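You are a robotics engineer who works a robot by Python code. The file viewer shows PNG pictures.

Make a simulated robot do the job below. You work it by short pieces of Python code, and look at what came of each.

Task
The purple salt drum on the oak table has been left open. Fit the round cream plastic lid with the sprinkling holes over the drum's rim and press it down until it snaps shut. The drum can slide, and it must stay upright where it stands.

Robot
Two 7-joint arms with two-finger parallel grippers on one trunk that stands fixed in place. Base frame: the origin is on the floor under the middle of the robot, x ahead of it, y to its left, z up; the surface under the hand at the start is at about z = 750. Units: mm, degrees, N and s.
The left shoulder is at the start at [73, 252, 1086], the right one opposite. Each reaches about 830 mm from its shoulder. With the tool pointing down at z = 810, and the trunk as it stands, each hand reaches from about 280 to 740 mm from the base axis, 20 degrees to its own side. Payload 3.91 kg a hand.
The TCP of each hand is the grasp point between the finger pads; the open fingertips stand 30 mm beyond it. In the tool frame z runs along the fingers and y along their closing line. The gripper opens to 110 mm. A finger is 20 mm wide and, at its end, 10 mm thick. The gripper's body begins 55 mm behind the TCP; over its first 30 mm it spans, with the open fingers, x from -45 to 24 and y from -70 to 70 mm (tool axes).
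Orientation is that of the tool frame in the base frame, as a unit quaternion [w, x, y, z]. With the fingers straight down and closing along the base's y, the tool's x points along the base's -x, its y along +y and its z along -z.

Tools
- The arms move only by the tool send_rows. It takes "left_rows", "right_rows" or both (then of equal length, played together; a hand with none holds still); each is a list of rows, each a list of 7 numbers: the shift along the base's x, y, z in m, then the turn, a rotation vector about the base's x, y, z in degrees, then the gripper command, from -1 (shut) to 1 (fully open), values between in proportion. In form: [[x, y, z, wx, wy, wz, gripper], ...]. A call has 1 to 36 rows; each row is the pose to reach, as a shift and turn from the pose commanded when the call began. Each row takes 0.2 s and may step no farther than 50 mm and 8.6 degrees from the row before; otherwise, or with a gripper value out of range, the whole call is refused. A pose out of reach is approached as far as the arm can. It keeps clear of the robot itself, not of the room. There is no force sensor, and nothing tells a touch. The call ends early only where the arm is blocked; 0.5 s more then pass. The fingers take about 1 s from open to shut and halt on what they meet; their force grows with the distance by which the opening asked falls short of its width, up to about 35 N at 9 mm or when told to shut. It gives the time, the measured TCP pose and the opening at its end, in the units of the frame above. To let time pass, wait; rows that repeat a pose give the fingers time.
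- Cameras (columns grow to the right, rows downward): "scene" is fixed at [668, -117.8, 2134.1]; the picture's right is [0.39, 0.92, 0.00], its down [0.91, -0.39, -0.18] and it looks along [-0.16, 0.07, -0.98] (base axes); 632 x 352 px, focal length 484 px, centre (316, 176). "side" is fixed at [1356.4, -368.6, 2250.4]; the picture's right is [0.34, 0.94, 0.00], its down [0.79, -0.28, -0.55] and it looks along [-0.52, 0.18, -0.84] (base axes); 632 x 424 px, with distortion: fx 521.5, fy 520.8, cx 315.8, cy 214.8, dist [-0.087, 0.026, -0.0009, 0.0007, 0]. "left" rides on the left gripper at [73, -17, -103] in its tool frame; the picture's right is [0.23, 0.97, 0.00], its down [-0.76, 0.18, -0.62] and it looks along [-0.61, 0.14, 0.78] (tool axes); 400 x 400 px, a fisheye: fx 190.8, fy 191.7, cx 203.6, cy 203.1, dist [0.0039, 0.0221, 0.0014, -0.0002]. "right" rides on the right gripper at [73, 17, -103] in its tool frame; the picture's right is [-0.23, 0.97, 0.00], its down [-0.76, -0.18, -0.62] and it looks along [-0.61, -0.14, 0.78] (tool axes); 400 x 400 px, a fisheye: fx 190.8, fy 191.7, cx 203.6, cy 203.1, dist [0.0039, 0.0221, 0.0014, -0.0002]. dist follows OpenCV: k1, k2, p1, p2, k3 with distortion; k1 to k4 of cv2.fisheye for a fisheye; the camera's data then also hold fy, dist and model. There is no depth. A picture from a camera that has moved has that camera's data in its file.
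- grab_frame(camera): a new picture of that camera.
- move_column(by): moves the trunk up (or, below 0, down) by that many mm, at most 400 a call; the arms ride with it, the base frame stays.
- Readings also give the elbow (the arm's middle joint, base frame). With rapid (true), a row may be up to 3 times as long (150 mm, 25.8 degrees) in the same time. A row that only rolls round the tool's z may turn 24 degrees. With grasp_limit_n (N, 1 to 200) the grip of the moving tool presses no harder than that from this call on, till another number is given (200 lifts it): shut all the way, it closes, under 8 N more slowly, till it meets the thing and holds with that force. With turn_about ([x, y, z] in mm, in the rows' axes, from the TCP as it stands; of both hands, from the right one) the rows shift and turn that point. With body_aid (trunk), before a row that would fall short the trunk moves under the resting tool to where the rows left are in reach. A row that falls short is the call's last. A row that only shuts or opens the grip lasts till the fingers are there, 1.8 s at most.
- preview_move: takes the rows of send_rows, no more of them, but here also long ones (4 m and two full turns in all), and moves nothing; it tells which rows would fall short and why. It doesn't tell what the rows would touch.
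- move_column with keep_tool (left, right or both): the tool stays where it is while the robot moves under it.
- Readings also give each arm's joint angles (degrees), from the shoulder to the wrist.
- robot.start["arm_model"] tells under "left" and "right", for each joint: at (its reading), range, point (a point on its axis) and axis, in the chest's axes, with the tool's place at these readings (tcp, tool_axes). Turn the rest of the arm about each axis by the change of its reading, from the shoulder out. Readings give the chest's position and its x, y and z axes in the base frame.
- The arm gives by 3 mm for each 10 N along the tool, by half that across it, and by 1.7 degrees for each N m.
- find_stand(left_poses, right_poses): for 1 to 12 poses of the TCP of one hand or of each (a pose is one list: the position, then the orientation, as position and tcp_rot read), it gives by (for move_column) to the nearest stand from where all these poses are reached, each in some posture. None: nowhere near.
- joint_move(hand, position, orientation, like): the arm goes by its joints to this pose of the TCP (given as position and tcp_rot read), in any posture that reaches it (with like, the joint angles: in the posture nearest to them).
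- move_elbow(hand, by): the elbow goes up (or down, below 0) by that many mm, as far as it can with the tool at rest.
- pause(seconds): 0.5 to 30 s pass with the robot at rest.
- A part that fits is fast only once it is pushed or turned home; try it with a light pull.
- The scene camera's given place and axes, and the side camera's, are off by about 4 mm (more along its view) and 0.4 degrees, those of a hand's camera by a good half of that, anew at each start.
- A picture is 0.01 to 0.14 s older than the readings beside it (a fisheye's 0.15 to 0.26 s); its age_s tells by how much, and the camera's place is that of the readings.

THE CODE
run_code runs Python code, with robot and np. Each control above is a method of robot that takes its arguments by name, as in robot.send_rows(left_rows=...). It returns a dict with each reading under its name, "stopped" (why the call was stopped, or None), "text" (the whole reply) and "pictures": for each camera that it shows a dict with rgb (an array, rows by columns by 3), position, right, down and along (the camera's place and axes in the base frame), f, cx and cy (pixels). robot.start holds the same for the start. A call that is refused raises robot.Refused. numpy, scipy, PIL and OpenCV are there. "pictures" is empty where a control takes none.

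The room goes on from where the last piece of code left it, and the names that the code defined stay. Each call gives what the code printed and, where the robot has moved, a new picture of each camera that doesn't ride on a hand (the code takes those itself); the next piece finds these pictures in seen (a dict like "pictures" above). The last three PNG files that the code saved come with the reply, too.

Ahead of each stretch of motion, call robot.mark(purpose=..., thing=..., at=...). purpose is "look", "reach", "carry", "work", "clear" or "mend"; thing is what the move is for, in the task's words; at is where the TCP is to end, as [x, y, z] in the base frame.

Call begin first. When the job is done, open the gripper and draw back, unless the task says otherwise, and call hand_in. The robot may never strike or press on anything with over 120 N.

Request:
begin()

```text
The code runs in /workdir/runs/start0.
time_s: 0.0
left_position: [423.8, 88.0, 1103.8]
left_tcp_rot: [0.0, -0.002, 1.0, 0.0]
left_grip_width: 110.0
left_joint angles: [131.1, 23.5, -64.9, 104.5, 108.1, -115.2, 87.3]
left_elbow: [382.3, 359.8, 1156.6]
right_position: [587.0, -251.6, 1033.9]
right_tcp_rot: [0.0, 0.0, 1.0, 0.0]
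right_grip_width: 110.1
right_joint angles: [126.4, 37.0, -74.7, 79.5, -88.9, 109.2, -136.7]
right_elbow: [357.2, -430.2, 1122.6]
trunk travel left (down, up): [-350.0, 164.0]
chest position: [55.8, -1.0, 1095.2]
chest axes: [[0.8595, 0.0, -0.5112], [0.0, 1.0, 0.0], [0.5112, 0.0, 0.8595]]
at 0 s; pictures: scene, side
```

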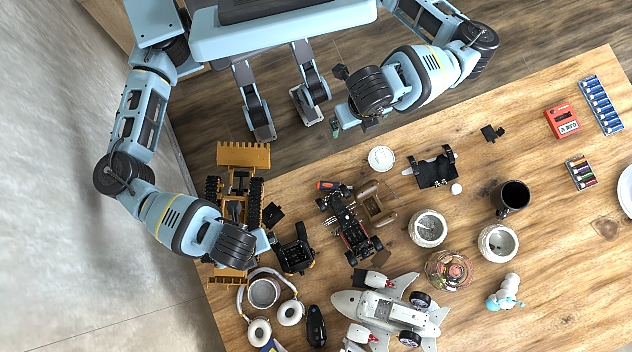

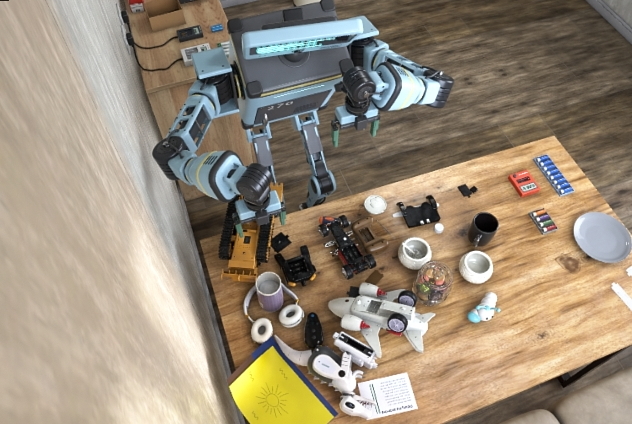

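```python
from PIL import Image
import cv2
print(robot.start.keys())
P=robot.start['pictures']
for k,v in P.items(): print(k,{a:b for a,b in v.items() if a!='rgb'})
def crop(rgb,box,s,name):
    im=Image.fromarray(rgb).crop(box)
    im=im.resize((im.width*s,im.height*s),Image.BICUBIC); im.save(name); return im
crop(P['scene']['rgb'],(200,120,480,352),4,'a.png')
crop(P['side']['rgb'],(200,170,480,370),4,'b.png')
L=robot.grab_frame(camera='left'); R=robot.grab_frame(camera='right')
print(L['text'],L.keys())
l=L['pictures']['left'];r=R['pictures']['right']
for v in (l,r): print({a:b for a,b in v.items() if a!='rgb'})
Image.fromarray(np.hstack([l['rgb'],r['rgb']])).resize((1600,800),Image.BICUBIC).save('c.png')
print(robot.start['arm_model'])
```

```text
dict_keys(['stopped', 'text', 'time_s', 'left_position', 'left_tcp_rot', 'left_grip_width', 'left_joint angles', 'left_elbow', 'right_position', 'right_tcp_rot', 'right_grip_width', 'right_joint angles', 'right_elbow', 'trunk travel left (down, up)', 'chest position', 'chest axes', 'pictures', 'arm_model'])
scene {'position': array([ 668. , -117.8, 2134.1]), 'right': array([0.3926, 0.9197, 0.    ]), 'down': array([ 0.9051, -0.3864, -0.1776]), 'along': array([-0.1633,  0.0697, -0.9841]), 'f': 483.6, 'cx': 316.0, 'cy': 176.0, 'age_s': 0.081}
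right {'position': array([ 513.1, -234.9, 1135.8]), 'right': array([ 0.2279,  0.9737, -0.001 ]), 'down': array([ 0.7622, -0.1777,  0.6223]), 'along': array([ 0.6058, -0.1427, -0.7827]), 'f': 190.8, 'cx': 203.6, 'cy': 203.1, 'fy': 191.7, 'dist': array([ 0.0039,  0.0221,  0.0014, -0.0002]), 'model': 'fisheye', 'age_s': 0.236}
left {'position': array([ 350.7,   70.1, 1206.6]), 'right': array([-2.290e-01,  9.734e-01,  2.000e-04]), 'down': array([0.761 , 0.1788, 0.6236]), 'along': array([ 0.607 ,  0.1429, -0.7817]), 'f': 190.8, 'cx': 203.6, 'cy': 203.1, 'fy': 191.7, 'dist': array([ 0.0039,  0.0221,  0.0014, -0.0002]), 'model': 'fisheye', 'age_s': 0.204}
side {'position': array([1356.4, -368.6, 2250.4]), 'right': array([0.337 , 0.9415, 0.    ]), 'down': array([ 0.7877, -0.282 , -0.5477]), 'along': array([-0.5157,  0.1846, -0.8366]), 'f': 521.5, 'cx': 315.8, 'cy': 214.8, 'fy': 520.8, 'dist': array([-0.087 ,  0.026 , -0.0009,  0.0007,  0.    ]), 'model': 'radial', 'age_s': 0.099}
taken dict_keys(['stopped', 'text', 'taken', 'pictures'])
{'position': array([ 350.7,   70.1, 1206.6]), 'right': array([-2.290e-01,  9.734e-01,  2.000e-04]), 'down': array([0.761 , 0.1788, 0.6236]), 'along': array([ 0.607 ,  0.1429, -0.7817]), 'f': 190.8, 'cx': 203.6, 'cy': 203.1, 'fy': 191.7, 'dist': array([ 0.0039,  0.0221,  0.0014, -0.0002]), 'model': 'fisheye', 'age_s': 0.204}
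{'position': array([ 513.1, -234.9, 1135.8]), 'right': array([ 0.2279,  0.9737, -0.001 ]), 'down': array([ 0.7622, -0.1777,  0.6223]), 'along': array([ 0.6058, -0.1427, -0.7827]), 'f': 190.8, 'cx': 203.6, 'cy': 203.1, 'fy': 191.7, 'dist': array([ 0.0039,  0.0221,  0.0014, -0.0002]), 'model': 'fisheye', 'age_s': 0.236}
{'left': {'at': [131.1, 23.48, -64.88, 104.53, 108.1, -115.17, 87.32], 'range': [[-66.0, 170.0], [-23.0, 147.0], [-147.0, 147.0], [2.0, 144.0], [-164.0, 164.0], [-115.0, 115.0], [-172.0, 172.0]], 'point': [[20.0, 182.0, 0.0], [20.0, 252.0, 0.0], [89.0, 291.8, 60.2], [249.8, 359.7, 217.4], [252.1, 276.1, 277.2], [214.4, 87.3, 358.2], [242.5, 87.3, 311.0]], 'axis': [[0.0, -1.0, 0.0], [-0.6574, 0.0, 0.7536], [-0.6912, -0.3984, -0.6029], [0.7226, -0.3893, -0.5712], [0.1803, 0.9039, -0.3879], [-0.8588, -0.0476, -0.5101], [-0.5107, 0.0004, 0.8598]], 'slides': [False, False, False, False, False, False, False], 'tcp': [311.5, 87.3, 194.9], 'tool_axes': [[-0.8598, -0.0009, -0.5107], [-0.0006, 1.0, -0.0008], [0.5107, -0.0004, -0.8598]]}, 'right': {'at': [126.35, 36.96, -74.69, 79.45, -88.91, 109.15, -136.72], 'range': [[-66.0, 170.0], [-23.0, 147.0], [-147.0, 147.0], [2.0, 144.0], [-164.0, 164.0], [-115.0, 115.0], [-172.0, 172.0]], 'point': [[20.0, -182.0, 0.0], [20.0, -252.0, 0.0], [84.3, -312.0, 47.3], [243.5, -429.0, 174.3], [302.3, -387.3, 247.5], [390.7, -252.0, 379.9], [418.9, -252.0, 332.7]], 'axis': [[0.0, -1.0, 0.0], [0.5928, 0.0, -0.8054], [0.6435, -0.6013, 0.4737], [-0.6996, -0.211, 0.6827], [0.4231, 0.6476, 0.6337], [-0.589, 0.728, -0.3508], [0.5116, 0.0, -0.8592]], 'slides': [False, False, False, False, False, False, False], 'tcp': [487.9, -252.0, 216.7], 'tool_axes': [[-0.8592, 0.0001, -0.5116], [0.0001, 1.0, 0.0], [0.5116, 0.0, -0.8592]]}}
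at 0 s; pictures: a.png, b.png, c.png
```

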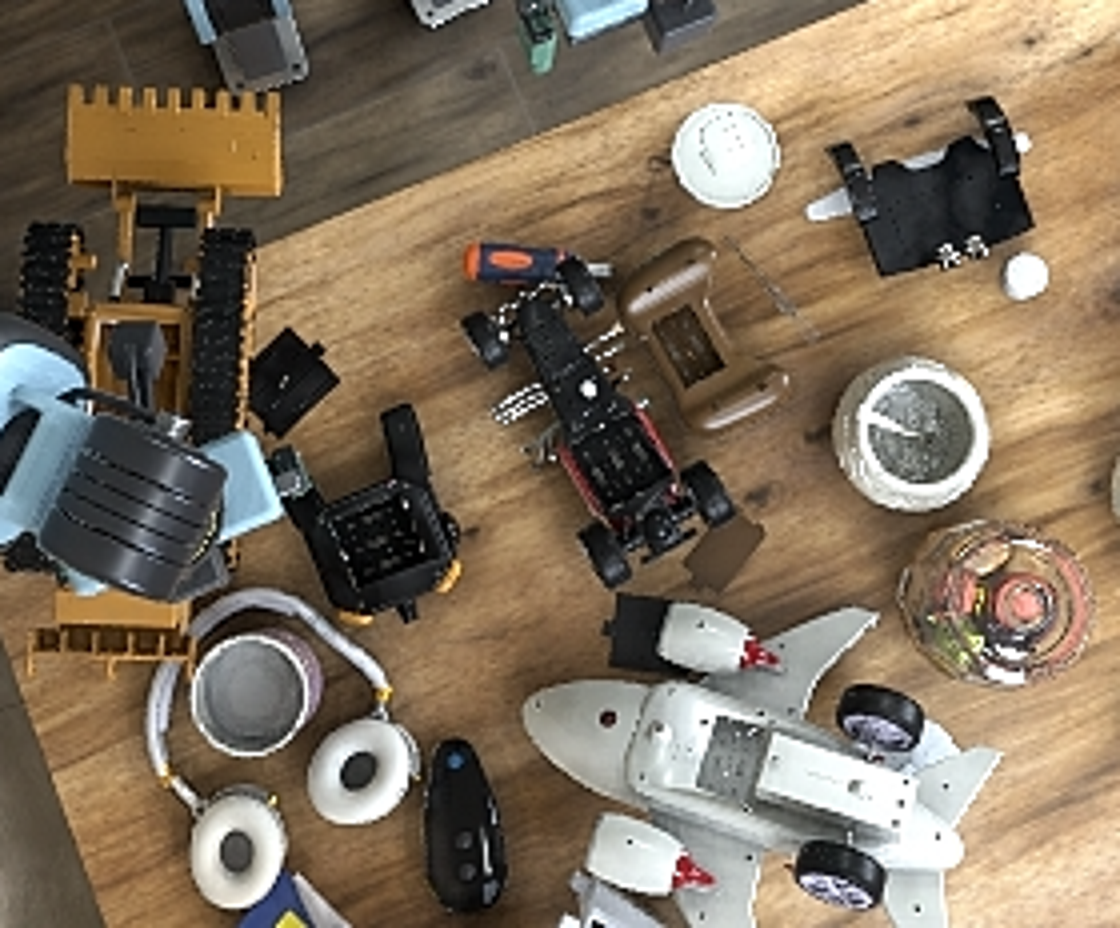

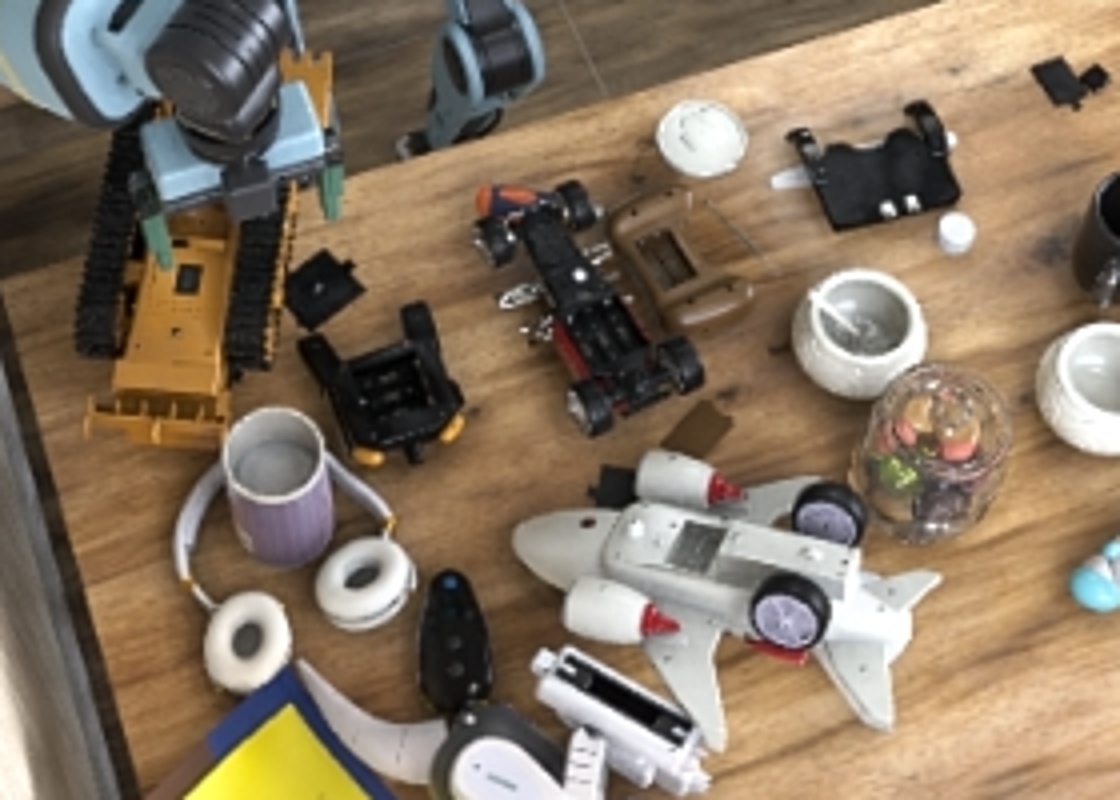

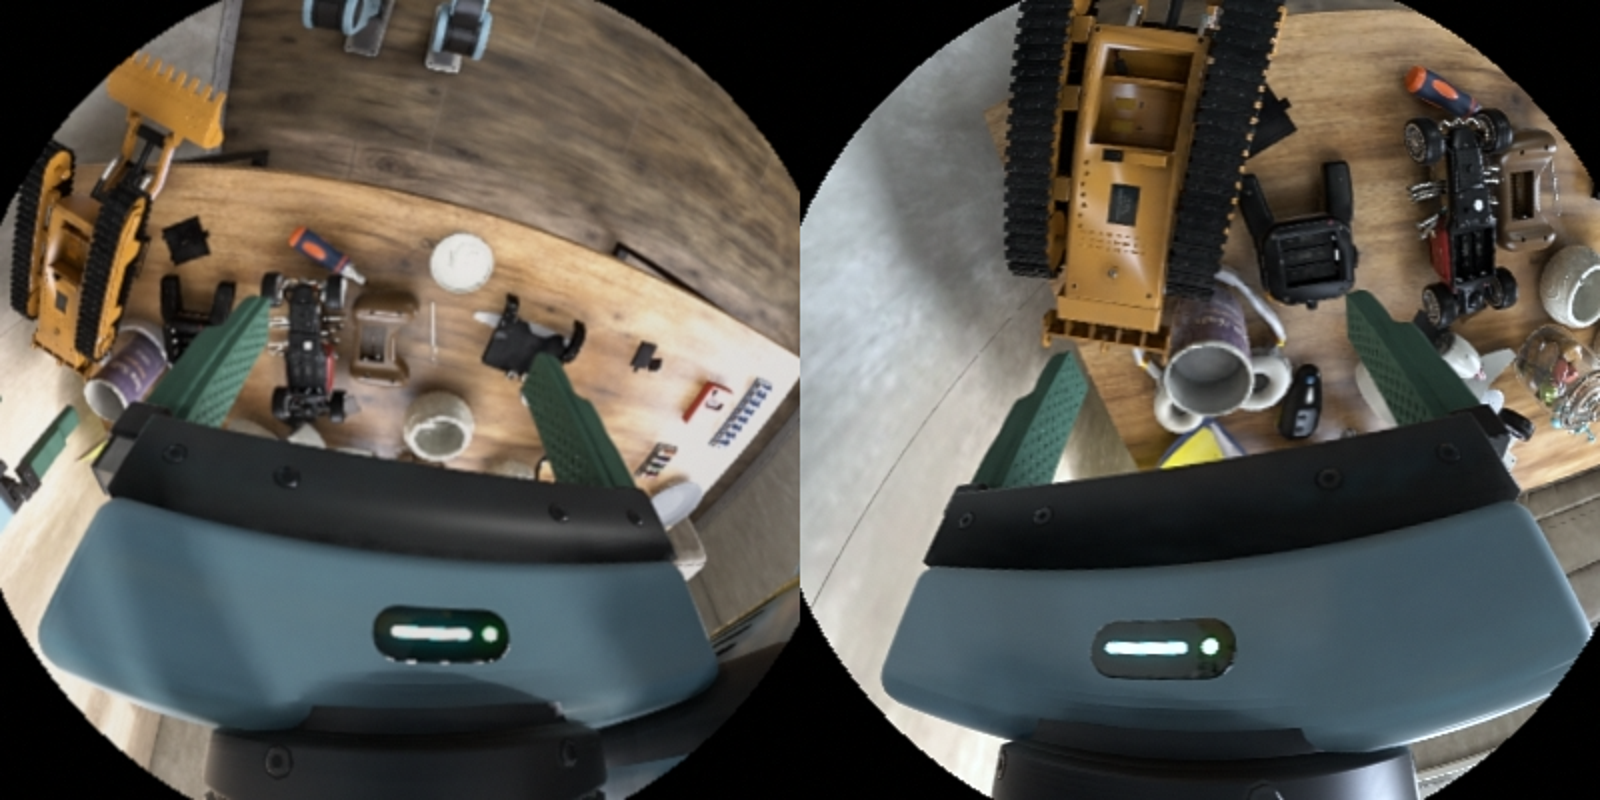

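```python
from scipy.spatial.transform import Rotation as Rot
from scipy.optimize import least_squares
def ray(c,u,v):
    fx=c['f'];fy=c.get('fy',fx);K=np.array([[fx,0,c['cx']],[0,fy,c['cy']],[0,0,1.]])
    p=np.array([[[u,v]]],float)
    if c.get('model')=='fisheye': x,y=cv2.fisheye.undistortPoints(p,K,np.array(c['dist'],float))[0,0]
    elif c.get('model')=='radial': x,y=cv2.undistortPoints(p,K,np.array(c['dist'],float))[0,0]
    else: x,y=(u-c['cx'])/fx,(v-c['cy'])/fy
    d=x*np.array(c['right'])+y*np.array(c['down'])+np.array(c['along']); return d/np.linalg.norm(d)
def proj(c,X):
    X=np.atleast_2d(X)-c['position']
    q=np.stack([X@c['right'],X@c['down'],X@c['along']],1)
    fx=c['f'];fy=c.get('fy',fx)
    if c.get('model')=='fisheye':
        r=np.hypot(q[:,0],q[:,1]);th=np.arctan2(r,q[:,2]);k=c['dist']
        td=th*(1+k[0]*th**2+k[1]*th**4+k[2]*th**6+k[3]*th**8)
        x=q[:,0]/r*td;y=q[:,1]/r*td
    else:
        x=q[:,0]/q[:,2];y=q[:,1]/q[:,2]
        if c.get('model')=='radial':
            k1,k2,p1,p2,k3=c['dist'];r2=x*x+y*y;g=1+k1*r2+k2*r2**2+k3*r2**3
            x,y=x*g+2*p1*x*y+p2*(r2+2*x*x),y*g+p1*(r2+2*y*y)+2*p2*x*y
    return np.stack([fx*x+c['cx'],fy*y+c['cy']],1)
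def onz(c,u,v,z):
    d=ray(c,u,v);return c['position']+d*(z-c['position'][2])/d[2]
def tri(obs):
    A=np.zeros((3,3));b=np.zeros(3)
    for c,u,v in obs:
        d=ray(c,u,v);M=np.eye(3)-np.outer(d,d);A+=M;b+=M@c['position']
    X=np.linalg.solve(A,b);return X,[np.round(proj(c,X)[0]-[u,v],1) for c,u,v in obs]
sc,sd=P['scene'],P['side']
l0,r0=l,r
print('lid',tri([(sc,381.5,158.8),(sd,375.5,204.5),(l,230.5,131)]))
print('lid',tri([(sc,381.5,158.8),(sd,375.5,204.5)]))
print('drum',tri([(sc,262.5,293.7),(sd,268.7,283.7),(r,204.5,189)]))
print('drum',tri([(sc,262.5,293.7),(sd,268.7,283.7)]))
def zoom(c,cen,h,s):
    u,v=int(cen[0]),int(cen[1]);im=Image.fromarray(c['rgb']).crop((u-h,v-h,u+h,v+h));return np.array(im.resize((2*h*s,2*h*s),Image.BICUBIC))
Image.fromarray(np.hstack([zoom(sc,(381,158),25,10),zoom(sd,(375,204),25,10),zoom(l,(230,131),25,10)])).save('a.png')
Image.fromarray(np.vstack([np.hstack([zoom(sc,(262,293),40,8),zoom(sd,(268,290),40,8)]),np.hstack([zoom(r,(204,180),40,8),zoom(l,(60,190),40,8)])])).save('b.png')
```

```text
lid (array([468.13621794, 168.98530323, 761.37521876]), [array([-1.7,  0.7]), array([ 0.1, -0. ]), array([2. , 0.7])])
lid (array([467.1186144 , 172.26584334, 758.95493728]), [array([-0.9,  0.1]), array([ 0.7, -0.1])])
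drum (array([ 686.32257565, -273.92588898,  873.2396427 ]), [array([-0.3,  0.9]), array([ 0.2, -0.4]), array([ 0.1, -0.7])])
drum (array([ 684.51714715, -273.86471298,  866.89224598]), [array([-0.2,  0. ]), array([ 0.2, -0. ])])
at 0 s; pictures: a.png, b.png
```

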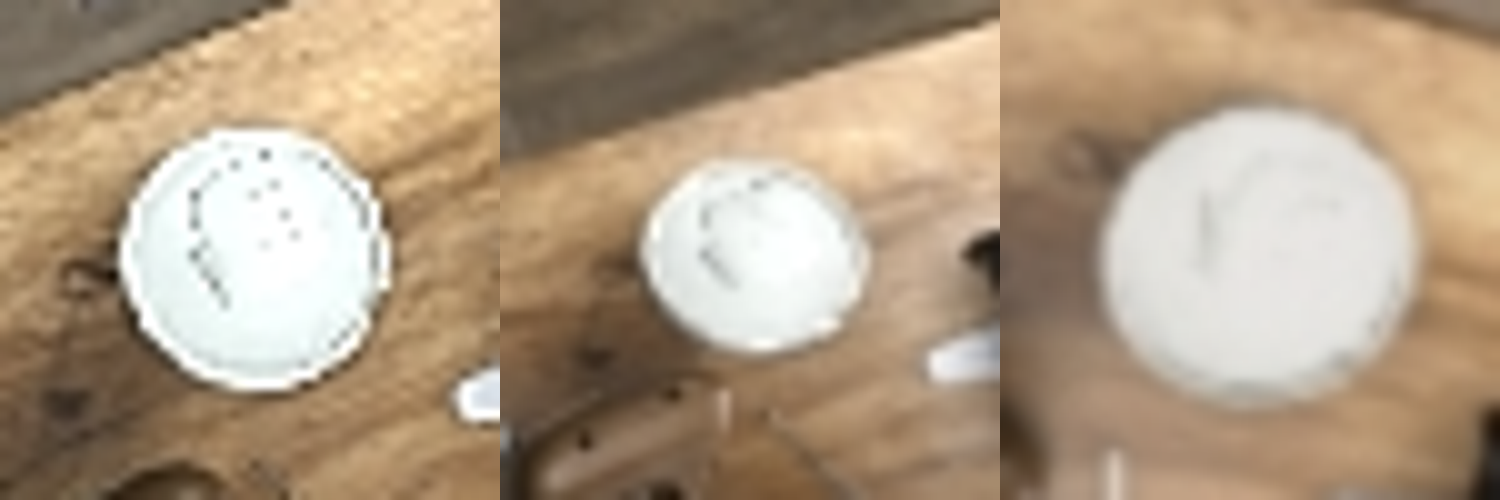

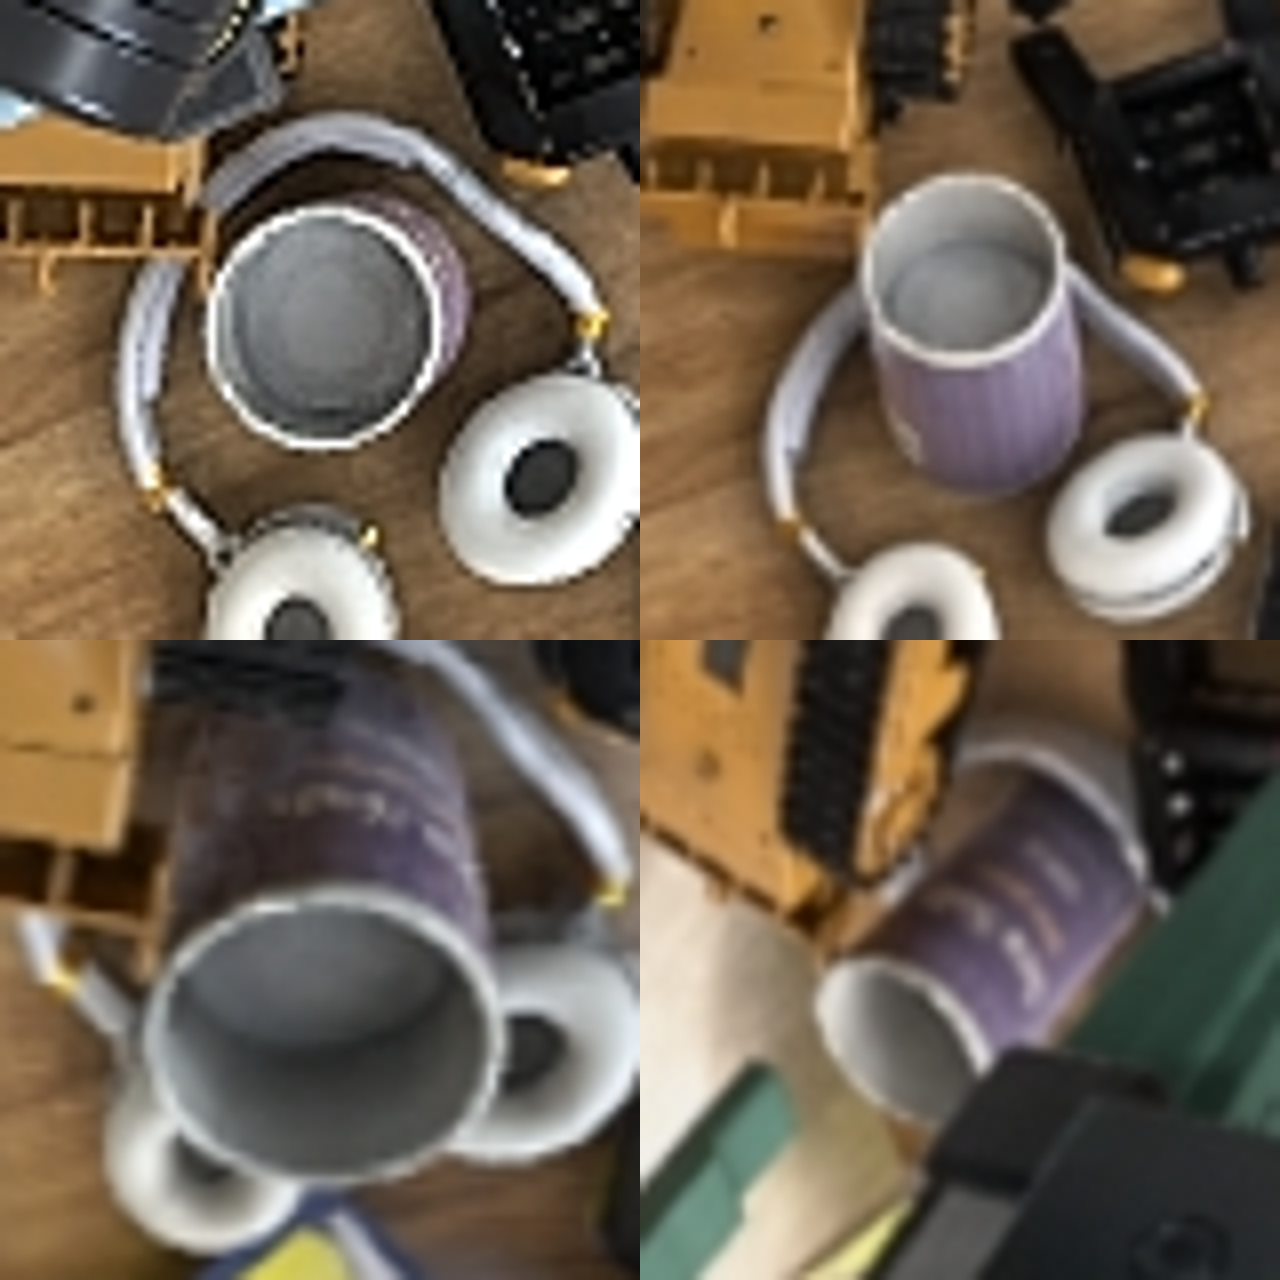

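```python
def zs(c,box,s,name,grid=10):
    from PIL import ImageDraw
    im=Image.fromarray(c['rgb']).crop(box); im=im.resize((im.width*s,im.height*s),Image.BICUBIC)
    d=ImageDraw.Draw(im)
    for u in range((box[0]//grid+1)*grid,box[2],grid):
        d.line([((u-box[0])*s,0),((u-box[0])*s,8)],fill=(255,0,0)); d.text(((u-box[0])*s+2,8),str(u),fill=(255,255,0))
    for v in range((box[1]//grid+1)*grid,box[3],grid):
        d.line([(0,(v-box[1])*s),(8,(v-box[1])*s)],fill=(255,0,0)); d.text((10,(v-box[1])*s-4),str(v),fill=(255,255,0))
    if name: im.save(name)
    return im
zs(sc,(195,190,305,320),8,'a.png');zs(sd,(205,190,315,320),8,'b.png');zs(r0,(90,60,260,230),6,'c.png')
```

```text
at 0 s; pictures: a.png, b.png, c.png
```

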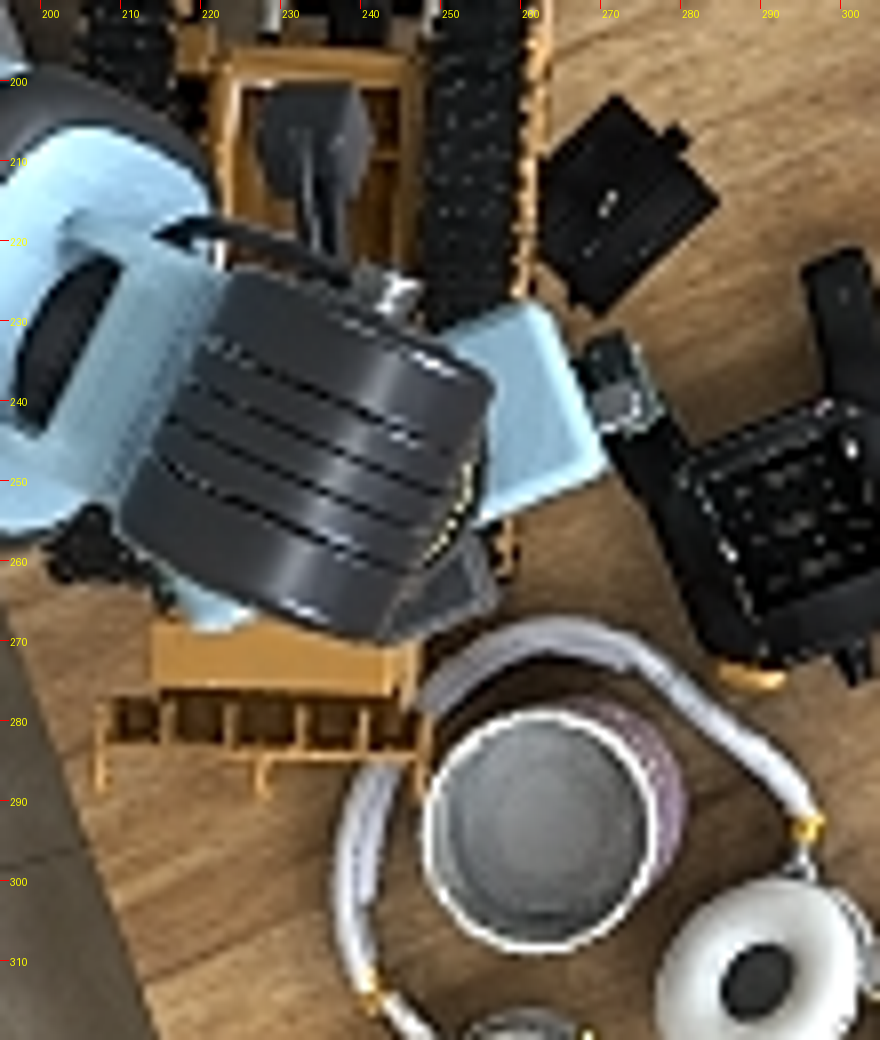

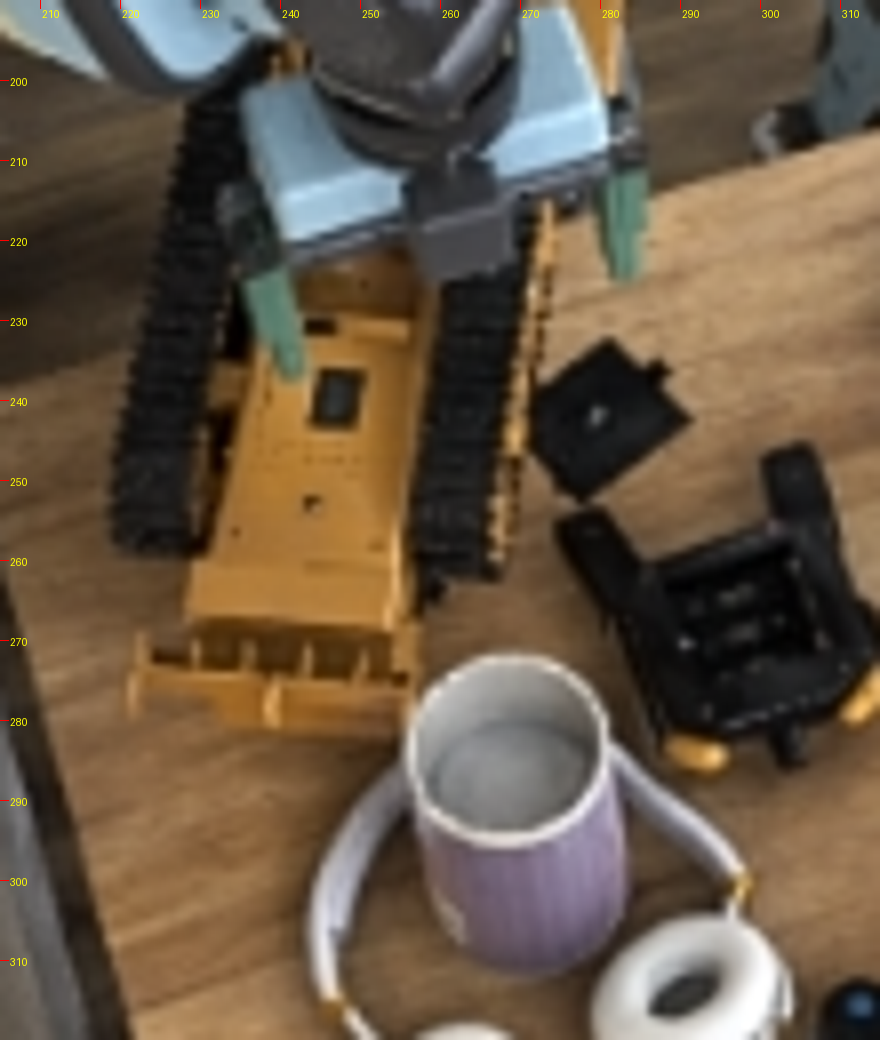

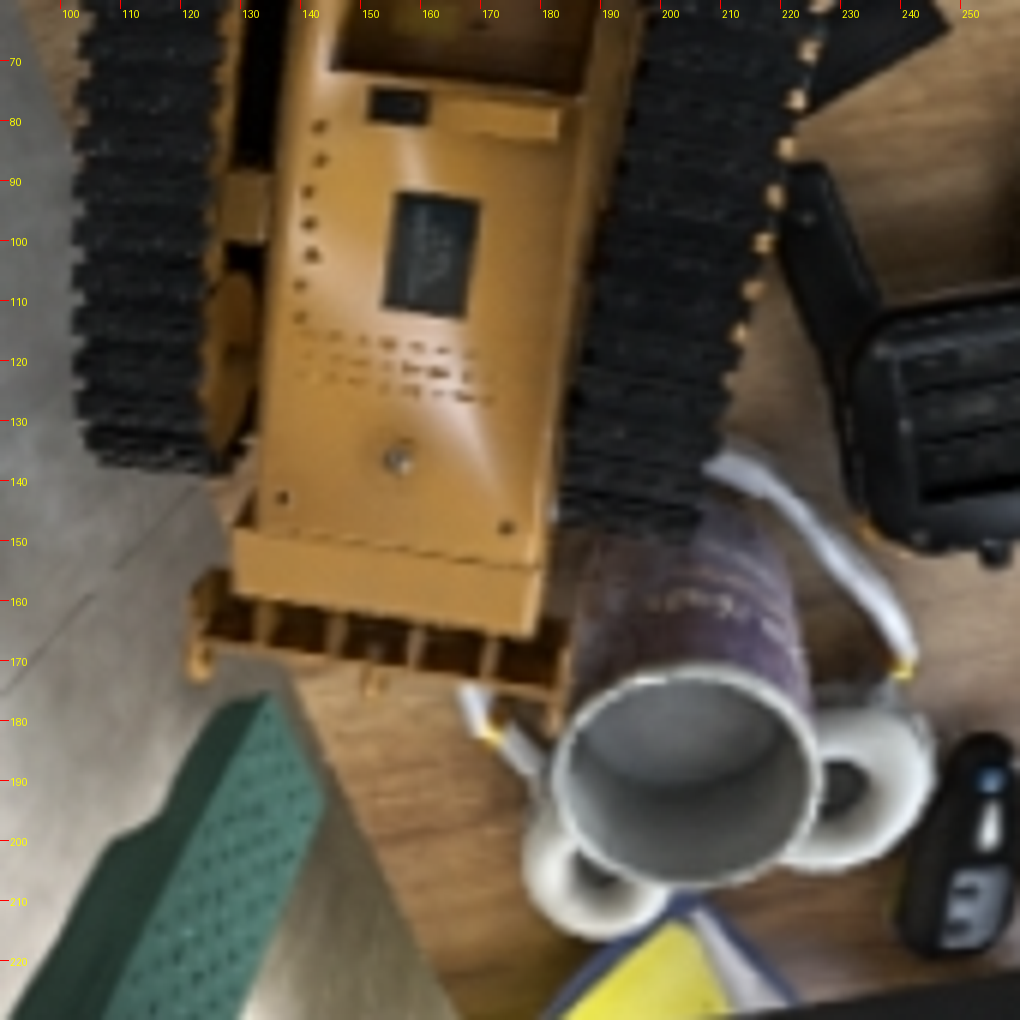

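```python
print('tooth',tri([(sc,247.5,289.5),(r0,182.5,181)]))
print('mid tooth',tri([(sc,227.7,289.5),(sd,239,280.5),(r0,152,175.5)]))
print('far tooth',tri([(sc,207.7,289),(sd,221.7,279),(r0,123,173)]))
print('body',tri([(sc,244,277),(sd,253.5,268.5),(r0,178.5,166)]))
print('track',tri([(sd,267,262),(r0,206,150)]))
print('label',tri([(sd,247,240),(r0,162,102)]))
from scipy.ndimage import map_coordinates
def gray(c): return c['rgb'].astype(float).mean(2)
def samp(img,uv,off=0.5): return map_coordinates(img,[uv[:,1]-off,uv[:,0]-off],order=3,mode='nearest')
def circ(C,R,a): return np.stack([C[0]+R*np.cos(a),C[1]+R*np.sin(a),C[2]+0*a],1)
def edgepts(c,C,R,angs,w=5,mode='ridge',img=None):
    g=gray(c) if img is None else img
    out=[]
    for a in angs:
        rs=np.linspace(R-w,R+w,81)
        X=np.stack([C[0]+rs*np.cos(a),C[1]+rs*np.sin(a),C[2]+0*rs],1)
        uv=proj(c,X);v=samp(g,uv)
        if mode=='ridge': i=np.argmax(v)
        elif mode=='fall': i=np.argmin(np.gradient(v))
        else: i=np.argmax(np.gradient(v))
        if 2<i<78: out.append(uv[i])
    return np.array(out)
def fitc(obs,C0,R0,fixz=None,fixR=None):
    rays=[(c['position'],np.array([ray(c,*p) for p in pts])) for c,pts in obs]
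    def res(p):
        z=p[2] if fixz is None else fixz; R=p[3] if fixR is None else fixR
        o=[]
        for pos,d in rays:
            X=pos+d*((z-pos[2])/d[:,2])[:,None]
            o.append(np.hypot(X[:,0]-p[0],X[:,1]-p[1])-R)
        return np.concatenate(o)
    s=least_squares(res,[*C0,R0],loss='soft_l1',f_scale=0.5)
    p=s.x.copy()
    if fixz is not None:p[2]=fixz
    if fixR is not None:p[3]=fixR
    return np.round(p,2),round(float(np.median(np.abs(res(s.x)))),2)
A=np.linspace(0,2*np.pi,72,endpoint=False)
ob={}
for n,c,uv in (('sc',sc,(262.5,293.7)),('sd',sd,(268.7,283.7)),('r',r0,(204.5,189))):
    C=onz(c,*uv,873);pts=edgepts(c,C,37,A,6);ob[n]=(c,pts)
    for z in (865,873,880): print(n,fitc([(c,pts)],C,37,fixz=z))
print(fitc(list(ob.values()),[686,-274,873],37))
ol={}
for n,c,uv in (('sc',sc,(381.5,158.8)),('sd',sd,(375.5,204.5)),('l',l0,(230.5,131))):
    C=onz(c,*uv,760);pts=edgepts(c,C,39,A,7,'fall',c['rgb'][:,:,2].astype(float));ol[n]=(c,pts)
    for z in (752,760,768): print(n,fitc([(c,pts)],C,39,fixz=z))
print(fitc(list(ol.values()),[468,170,760],39))
```

```text
tooth (array([ 659.96204596, -303.18648766,  880.59734877]), [array([-0.2,  0.1]), array([ 0.3, -0. ])])
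mid tooth (array([ 643.09156971, -352.93180729,  866.75431693]), [array([-0.2,  1.4]), array([ 0.1, -0.7]), array([ 0.3, -1.1])])
far tooth (array([ 622.77250127, -399.25347615,  870.10467387]), [array([-0.3,  1.8]), array([ 0.3, -0.8]), array([ 0.1, -1.4])])
body (array([ 629.71917814, -301.07144329,  884.00333218]), [array([-0.6,  1. ]), array([ 0.7, -0.4]), array([-0.3, -0.9])])
track (array([ 618.97858558, -257.69743659,  876.19797853]), [array([ 0.4, -0.1]), array([-0.9,  0.1])])
label (array([ 534.1440737 , -294.59663132,  890.13722044]), [array([0.3, 0. ]), array([-0.7, -0. ])])
sc (array([ 685.37, -273.78,  865.  ,   36.19]), 0.2)
sc (array([ 685.26, -272.79,  873.  ,   35.96]), 0.2)
sc (array([ 685.16, -271.93,  880.  ,   35.76]), 0.2)
sd (array([ 683.33, -274.39,  865.  ,   36.13]), 0.24)
sd (array([ 687.22, -274.93,  873.  ,   35.92]), 0.23)
sd (array([ 690.62, -275.41,  880.  ,   35.74]), 0.23)
r (array([ 697.59, -276.13,  865.  ,   37.5 ]), 0.27)
r (array([ 692.14, -274.91,  873.  ,   36.39]), 0.27)
r (array([ 687.38, -273.84,  880.  ,   35.42]), 0.26)
(array([ 688.77, -274.37,  877.1 ,   35.83]), 0.73)
sc (array([466.93, 176.41, 752.  ,  39.05]), 0.38)
sc (array([468.09, 174.71, 760.  ,  38.83]), 0.38)
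sc (array([469.25, 173.  , 768.  ,  38.6 ]), 0.38)
sd (array([462.52, 172.7 , 752.  ,  39.53]), 0.71)
sd (array([467.29, 169.81, 760.  ,  39.32]), 0.7)
sd (array([472.07, 166.92, 768.  ,  39.11]), 0.7)
l (array([472.64, 168.07, 752.  ,  38.73]), 0.3)
l (array([470.49, 166.35, 760.  ,  38.05]), 0.29)
l (array([468.34, 164.62, 768.  ,  37.36]), 0.29)
(array([469.28, 168.58, 763.38,  38.86]), 1.7)
at 0 s; pictures: none, as the robot has not moved
```

```python
def q2R(q): return Rot.from_quat([q[1],q[2],q[3],q[0]])
def R2q(R): x,y,z,w=R.as_quat(); return [w,x,y,z]
Rdown=q2R([0,0,1,0])
def yawR(a): return Rot.from_euler('z',a,degrees=True)*Rdown
p0=np.array(robot.start['right_position'])
def row(p,yaw,g=1,p0=p0,y0=0): return [*((np.array(p)-p0)/1000),0,0,yaw-y0,g]
for yaw in (0,20,45):
    rows=[row((540,0,960),yaw/2),row((469,169,880),yaw),row((469,169,782),yaw),row((469,169,900),yaw),row((600,-80,970),20),row((688,-274,970),20),row((688,-274,885),20)]
    try:
        print(yaw,robot.preview_move(right_rows=rows)['text'])
    except Exception as e: print(e)
    lr=[[0,0.2,0,0,0,0,1]]*len(rows)
    try:
        print(yaw,'L',robot.preview_move(right_rows=rows,left_rows=lr)['text'])
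    except Exception as e: print(e)
print(robot.find_stand(right_poses=[[469,169,782,*R2q(yawR(45))],[688,-274,885,*R2q(yawR(20))],[688,-274,980,*R2q(yawR(20))]])['text'])
```

```text
0 right hand would fall short: row 2, 3, 4, 5, 6, 7 (row 2: the arm would meet the other arm; short by 115.0 mm and 0.0 degrees; another posture of the arm reaches the last pose; with body_aid the robot looks for a place from which the rows are in reach)
0 L right hand would fall short: row 2, 3, 4, 6, 7 (row 2: the arm would meet the robot's body; short by 10.0 mm and 0.0 degrees; another posture of the arm reaches the last pose; with body_aid the robot looks for a place from which the rows are in reach)
20 right hand would fall short: row 2, 3, 4, 5, 6, 7 (row 2: the arm would meet the other arm; short by 115.0 mm and 6.0 degrees; another posture of the arm reaches the last pose; with body_aid the robot looks for a place from which the rows are in reach)
20 L right hand would fall short: row 2, 3, 4, 6, 7 (row 2: the arm would meet the robot's body; short by 10.0 mm and 0.0 degrees; another posture of the arm reaches the last pose; with body_aid the robot looks for a place from which the rows are in reach)
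45 right hand would fall short: row 2, 3, 4, 5, 6, 7 (row 2: the arm would meet the other arm; short by 114.0 mm and 13.0 degrees; another posture of the arm reaches the last pose; with body_aid the robot looks for a place from which the rows are in reach)
45 L right hand would fall short: row 2, 3, 4, 6, 7 (row 2: the arm would meet the robot's body; short by 10.0 mm and 1.0 degrees; another posture of the arm reaches the last pose; with body_aid the robot looks for a place from which the rows are in reach)
by: None
at 0 s; pictures: scene, side
```

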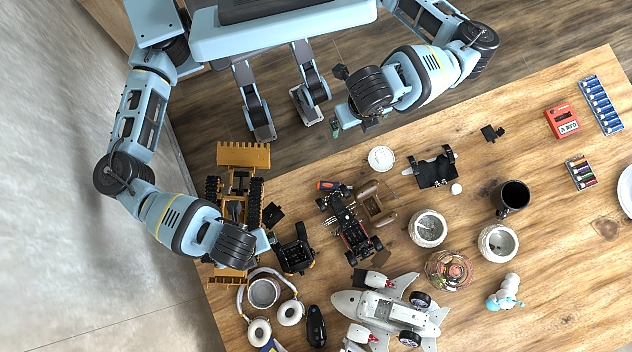

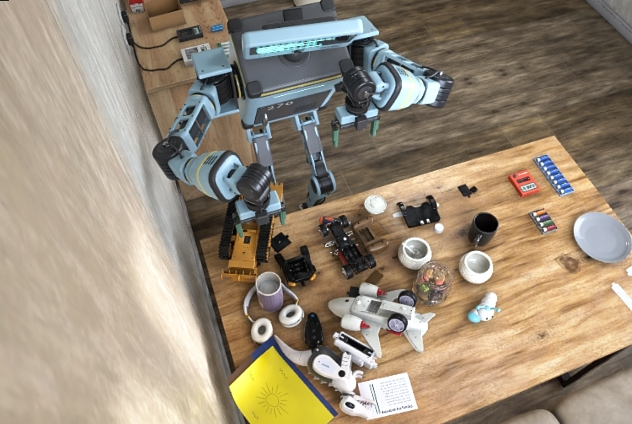

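```python
def fs(**k):
    try: return robot.find_stand(**k)['text']
    except Exception as e: return 'ERR '+str(e)
for yaw in (0,45,90,-45,180):
    print('lid R',yaw,fs(right_poses=[[469,169,782,*R2q(yawR(yaw))]]), '| up',fs(right_poses=[[469,169,880,*R2q(yawR(yaw))]]))
for yaw in (0,20,-45,180):
    print('drum R',yaw,fs(right_poses=[[688,-274,885,*R2q(yawR(yaw))]]),'| up',fs(right_poses=[[688,-274,950,*R2q(yawR(yaw))]]))
for yaw in (0,-45):
    print('drum L',yaw,fs(left_poses=[[688,-274,885,*R2q(yawR(yaw))]]))
    print('lid L',yaw,fs(left_poses=[[469,169,782,*R2q(yawR(yaw))]]))
for rows in ([row((540,0,960),20),row((469,169,880),45),row((469,169,782),45)],[row((540,0,900),20),row((469,169,782),45)],[row((688,-274,885),20)],[row((688,-274,950),20)],[row((688,-274,980),0)]):
    lr=[[0,0.25,0,0,0,0,1]]*len(rows)
    print(robot.preview_move(right_rows=rows,left_rows=lr)['text'])
```

```text
lid R 0 by: None | up by: None
lid R 45 by: None | up by: None
lid R 90 by: None | up by: None
lid R -45 by: None | up by: None
lid R 180 by: None | up by: None
drum R 0 by: -100.0 | up by: None
drum R 20 by: -100.0 | up by: None
drum R -45 by: -100.0 | up by: None
drum R 180 by: -100.0 | up by: None
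drum L 0 by: None
lid L 0 by: 0.0
drum L -45 by: None
lid L -45 by: 0.0
right hand would fall short: row 2, 3 (row 2: the arm would meet the robot's body; short by 10.0 mm and 1.0 degrees; no clear posture reaches the last pose from here; it does with the tool turned by [11.0, 11.0, 0.0] degrees about the base axes; with body_aid the robot looks for a place from which the rows are in reach)
right hand would fall short: row 2 (row 2: the arm would meet the robot's body; short by 7.0 mm and 1.0 degrees; no clear posture reaches the last pose from here; it does with the tool turned by [11.0, 11.0, 0.0] degrees about the base axes; with body_aid the robot looks for a place from which the rows are in reach)
right hand would fall short: row 1 (row 1: joint 7 at its end (1 is at the shoulder); short by 24.0 mm and 3.0 degrees; another posture of the arm reaches the last pose; with body_aid the robot looks for a place from which the rows are in reach)
right hand would fall short: row 1 (row 1: joint 7 at its end (1 is at the shoulder); short by 20.0 mm and 3.0 degrees; another posture of the arm reaches the last pose; with body_aid the robot looks for a place from which the rows are in reach)
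every row is in reach
at 0 s; pictures: scene, side
```

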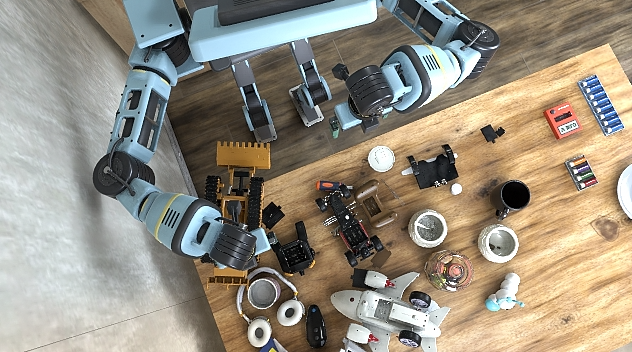

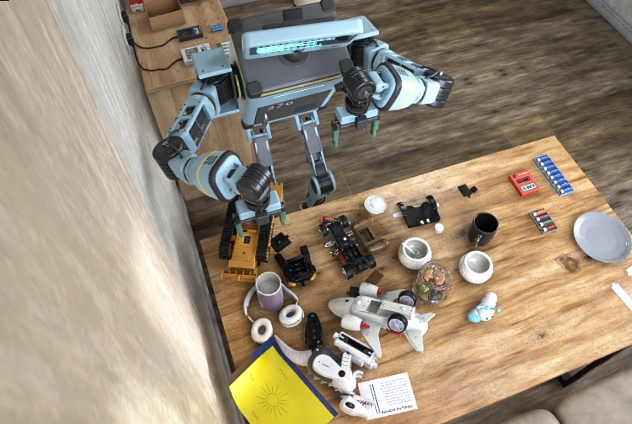

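```python
def ori(yaw,tilt):
    # tilt>0: wrist displaced toward the direction 'yaw' (away from the camera side)
    return Rot.from_euler('z',yaw,degrees=True)*Rot.from_euler('y',tilt,degrees=True)*Rdown
print(ori(0,10).apply([0,0,-190]))
R0=q2R(robot.start['right_tcp_rot'])
def rw(p,R,g=1,p0=p0,R0=R0): return [*((np.array(p)-p0)/1000),*(R*R0.inv()).as_rotvec(degrees=True),g]
def pv(rows,left=(0,0.25,0)):
    lr=[[*left,0,0,0,1]]*len(rows)
    try: return robot.preview_move(right_rows=rows,left_rows=lr)['text']
    except Exception as e: return 'ERR '+str(e)
for yaw in (-20,-45,-70,-90):
  for t in (3,5,7,10):
    rows=[rw((560,-20,980),ori(yaw/2,t/2)),rw((475,160,860),ori(yaw,t)),rw((469,169,782),ori(yaw,t))]
    print(yaw,t,pv(rows)[:130])
```

```text
[ 32.99315376   0.         187.11347307]
-20 3 right hand would fall short: row 3 (row 3: the arm would meet the robot's body; short by 18.0 mm and 0.0 degrees; no clear posture
-20 5 right hand would fall short: row 3 (row 3: the arm would meet the robot's body; short by 17.0 mm and 0.0 degrees; the last pose is
-20 7 right hand would fall short: row 3 (row 3: the arm would meet the robot's body; short by 19.0 mm and 0.0 degrees; the last pose is
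-20 10 right hand would fall short: row 3 (row 3: the arm would meet the robot's body; short by 29.0 mm and 0.0 degrees; the last pose is
-45 3 every row is in reach
-45 5 every row is in reach
-45 7 every row is in reach
-45 10 every row is in reach
-70 3 every row is in reach
-70 5 every row is in reach
-70 7 every row is in reach
-70 10 every row is in reach
-90 3 every row is in reach
-90 5 every row is in reach
-90 7 every row is in reach
-90 10 every row is in reach
at 0 s; pictures: scene, side
```

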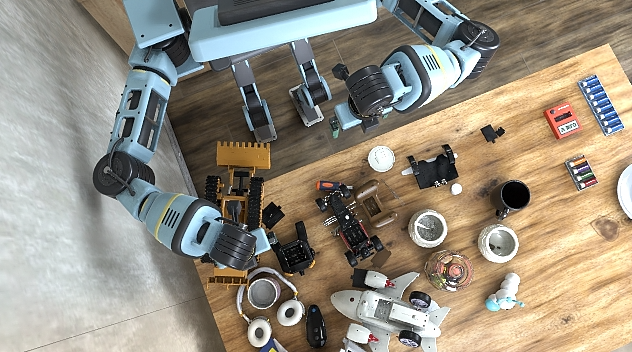

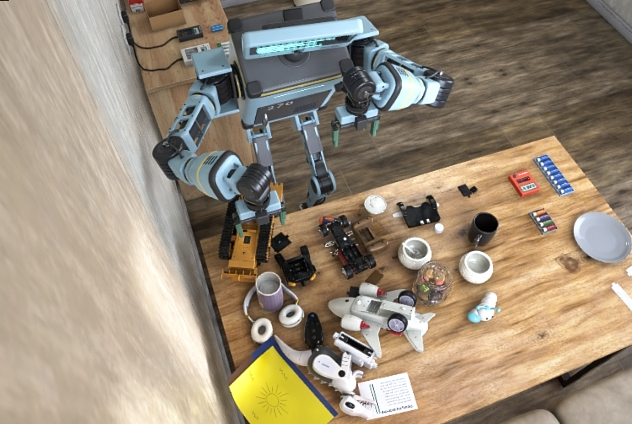

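```python
for yaw in (-45,-70,-90,-110):
  for t in (0,3,5):
    res=[]
    for d in (0,5,10,15):
        rows=[rw((560,-20,980),ori(yaw/2,t/2)),rw((475,160,860),ori(yaw,t)),rw((469-d*.7,169+d*.7,782),ori(yaw,t))]
        res.append(pv(rows)[:5])
    print(yaw,t,res)
for yaw,t in ((-70,0),(-70,4),(-90,4)):
  for yd in (0,-60,-90,-140,-160):
    rows=[rw((560,-20,980),ori(yaw/2,t/2)),rw((475,160,860),ori(yaw,t)),rw((469,169,782),ori(yaw,t)),rw((490,130,900),ori(yaw,t)),rw((600,-80,970),ori((yaw+yd)/2,t)),rw((688,-274,970),ori(yd,t)),rw((693,-274,875),ori(yd,t))]
    print(yaw,t,yd,pv(rows)[:150])
```

```text
-45 0 ['right', 'right', 'right', 'right']
-45 3 ['every', 'every', 'right', 'right']
-45 5 ['every', 'every', 'every', 'every']
-70 0 ['right', 'right', 'right', 'right']
-70 3 ['every', 'every', 'every', 'every']
-70 5 ['every', 'every', 'every', 'every']
-90 0 ['right', 'right', 'right', 'right']
-90 3 ['every', 'every', 'every', 'every']
-90 5 ['every', 'every', 'every', 'every']
-110 0 ['every', 'every', 'right', 'right']
-110 3 ['every', 'every', 'every', 'every']
-110 5 ['every', 'every', 'every', 'every']
-70 0 0 right hand would fall short: row 3 (row 3: the arm would meet the robot's body; short by 19.0 mm and 0.0 degrees; another posture of the arm reaches t
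-70 0 -60 right hand would fall short: row 3 (row 3: the arm would meet the robot's body; short by 19.0 mm and 0.0 degrees; another posture of the arm reaches t
-70 0 -90 right hand would fall short: row 3 (row 3: the arm would meet the robot's body; short by 19.0 mm and 0.0 degrees; another posture of the arm reaches t
-70 0 -140 right hand would fall short: row 3 (row 3: the arm would meet the robot's body; short by 19.0 mm and 0.0 degrees; another posture of the arm reaches t
-70 0 -160 right hand would fall short: row 3 (row 3: the arm would meet the robot's body; short by 19.0 mm and 0.0 degrees; another posture of the arm reaches t
-70 4 0 every row is in reach
-70 4 -60 every row is in reach
-70 4 -90 every row is in reach
-70 4 -140 every row is in reach
-70 4 -160 every row is in reach
-90 4 0 every row is in reach
-90 4 -60 every row is in reach
-90 4 -90 every row is in reach
-90 4 -140 every row is in reach
-90 4 -160 every row is in reach
at 0 s; pictures: scene, side
```

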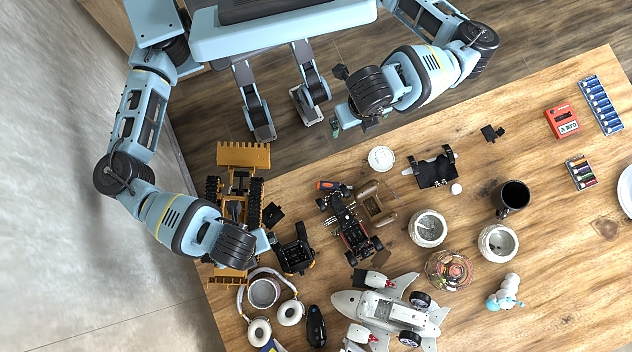

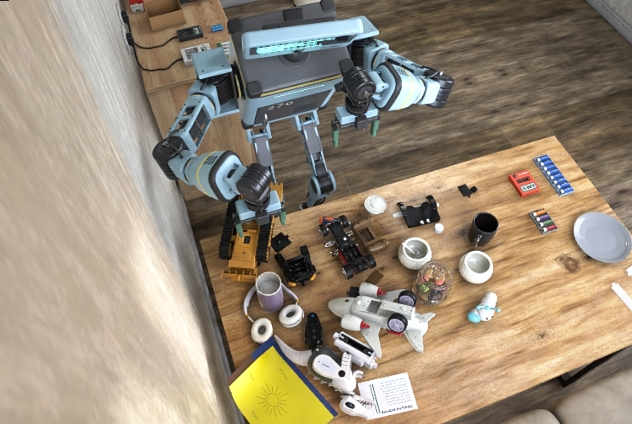

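```python
for yaw in (-115,-125,-135,-150,-165,-180):
  for t in (0,):
    res=[]
    for d in (0,5,10,15):
        rows=[rw((560,-20,980),ori(yaw/2,t/2)),rw((475,160,860),ori(yaw*0.98,t)),rw((469-d*.7,169+d*.7,782),ori(yaw,t))]
        res.append(pv(rows)[:5])
    print(yaw,t,res)
def ortho(c,cx,cy,z,h,s,grid=20):
    from PIL import ImageDraw
    n=int(2*h*s)
    yy=cy+h-(np.arange(n)+.5)/s; xx=cx+h-(np.arange(n)+.5)/s   # up = +x, left = +y
    Y,X=np.meshgrid(yy,xx)
    uv=proj(c,np.stack([X.ravel(),Y.ravel(),np.full(X.size,float(z))],1))-0.5
    im=cv2.remap(c['rgb'],uv[:,0].reshape(n,n).astype(np.float32),uv[:,1].reshape(n,n).astype(np.float32),cv2.INTER_CUBIC)
    im=Image.fromarray(im);d=ImageDraw.Draw(im)
    for x in range(int(np.ceil((cx-h)/grid)*grid),int(cx+h),grid):
        v=(cx+h-x)*s;d.line([(0,v),(8,v)],fill=(255,0,0));d.text((10,v-5),str(x),fill=(0,255,255))
    for y in range(int(np.ceil((cy-h)/grid)*grid),int(cy+h),grid):
        u=(cy+h-y)*s;d.line([(u,0),(u,8)],fill=(255,0,0));d.text((u-8,10),str(y),fill=(0,255,255))
    return np.array(im)
Image.fromarray(np.hstack([ortho(sc,490,169,760,120,3),ortho(l0,490,169,760,120,3)])).save('a.png')
```

```text
-115 0 ['every', 'right', 'right', 'right']
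-125 0 ['every', 'every', 'right', 'right']
-135 0 ['every', 'right', 'right', 'right']
-150 0 ['right', 'right', 'right', 'right']
-165 0 ['right', 'right', 'right', 'right']
-180 0 ['every', 'right', 'right', 'right']
at 0 s; pictures: scene, side, a.png
```

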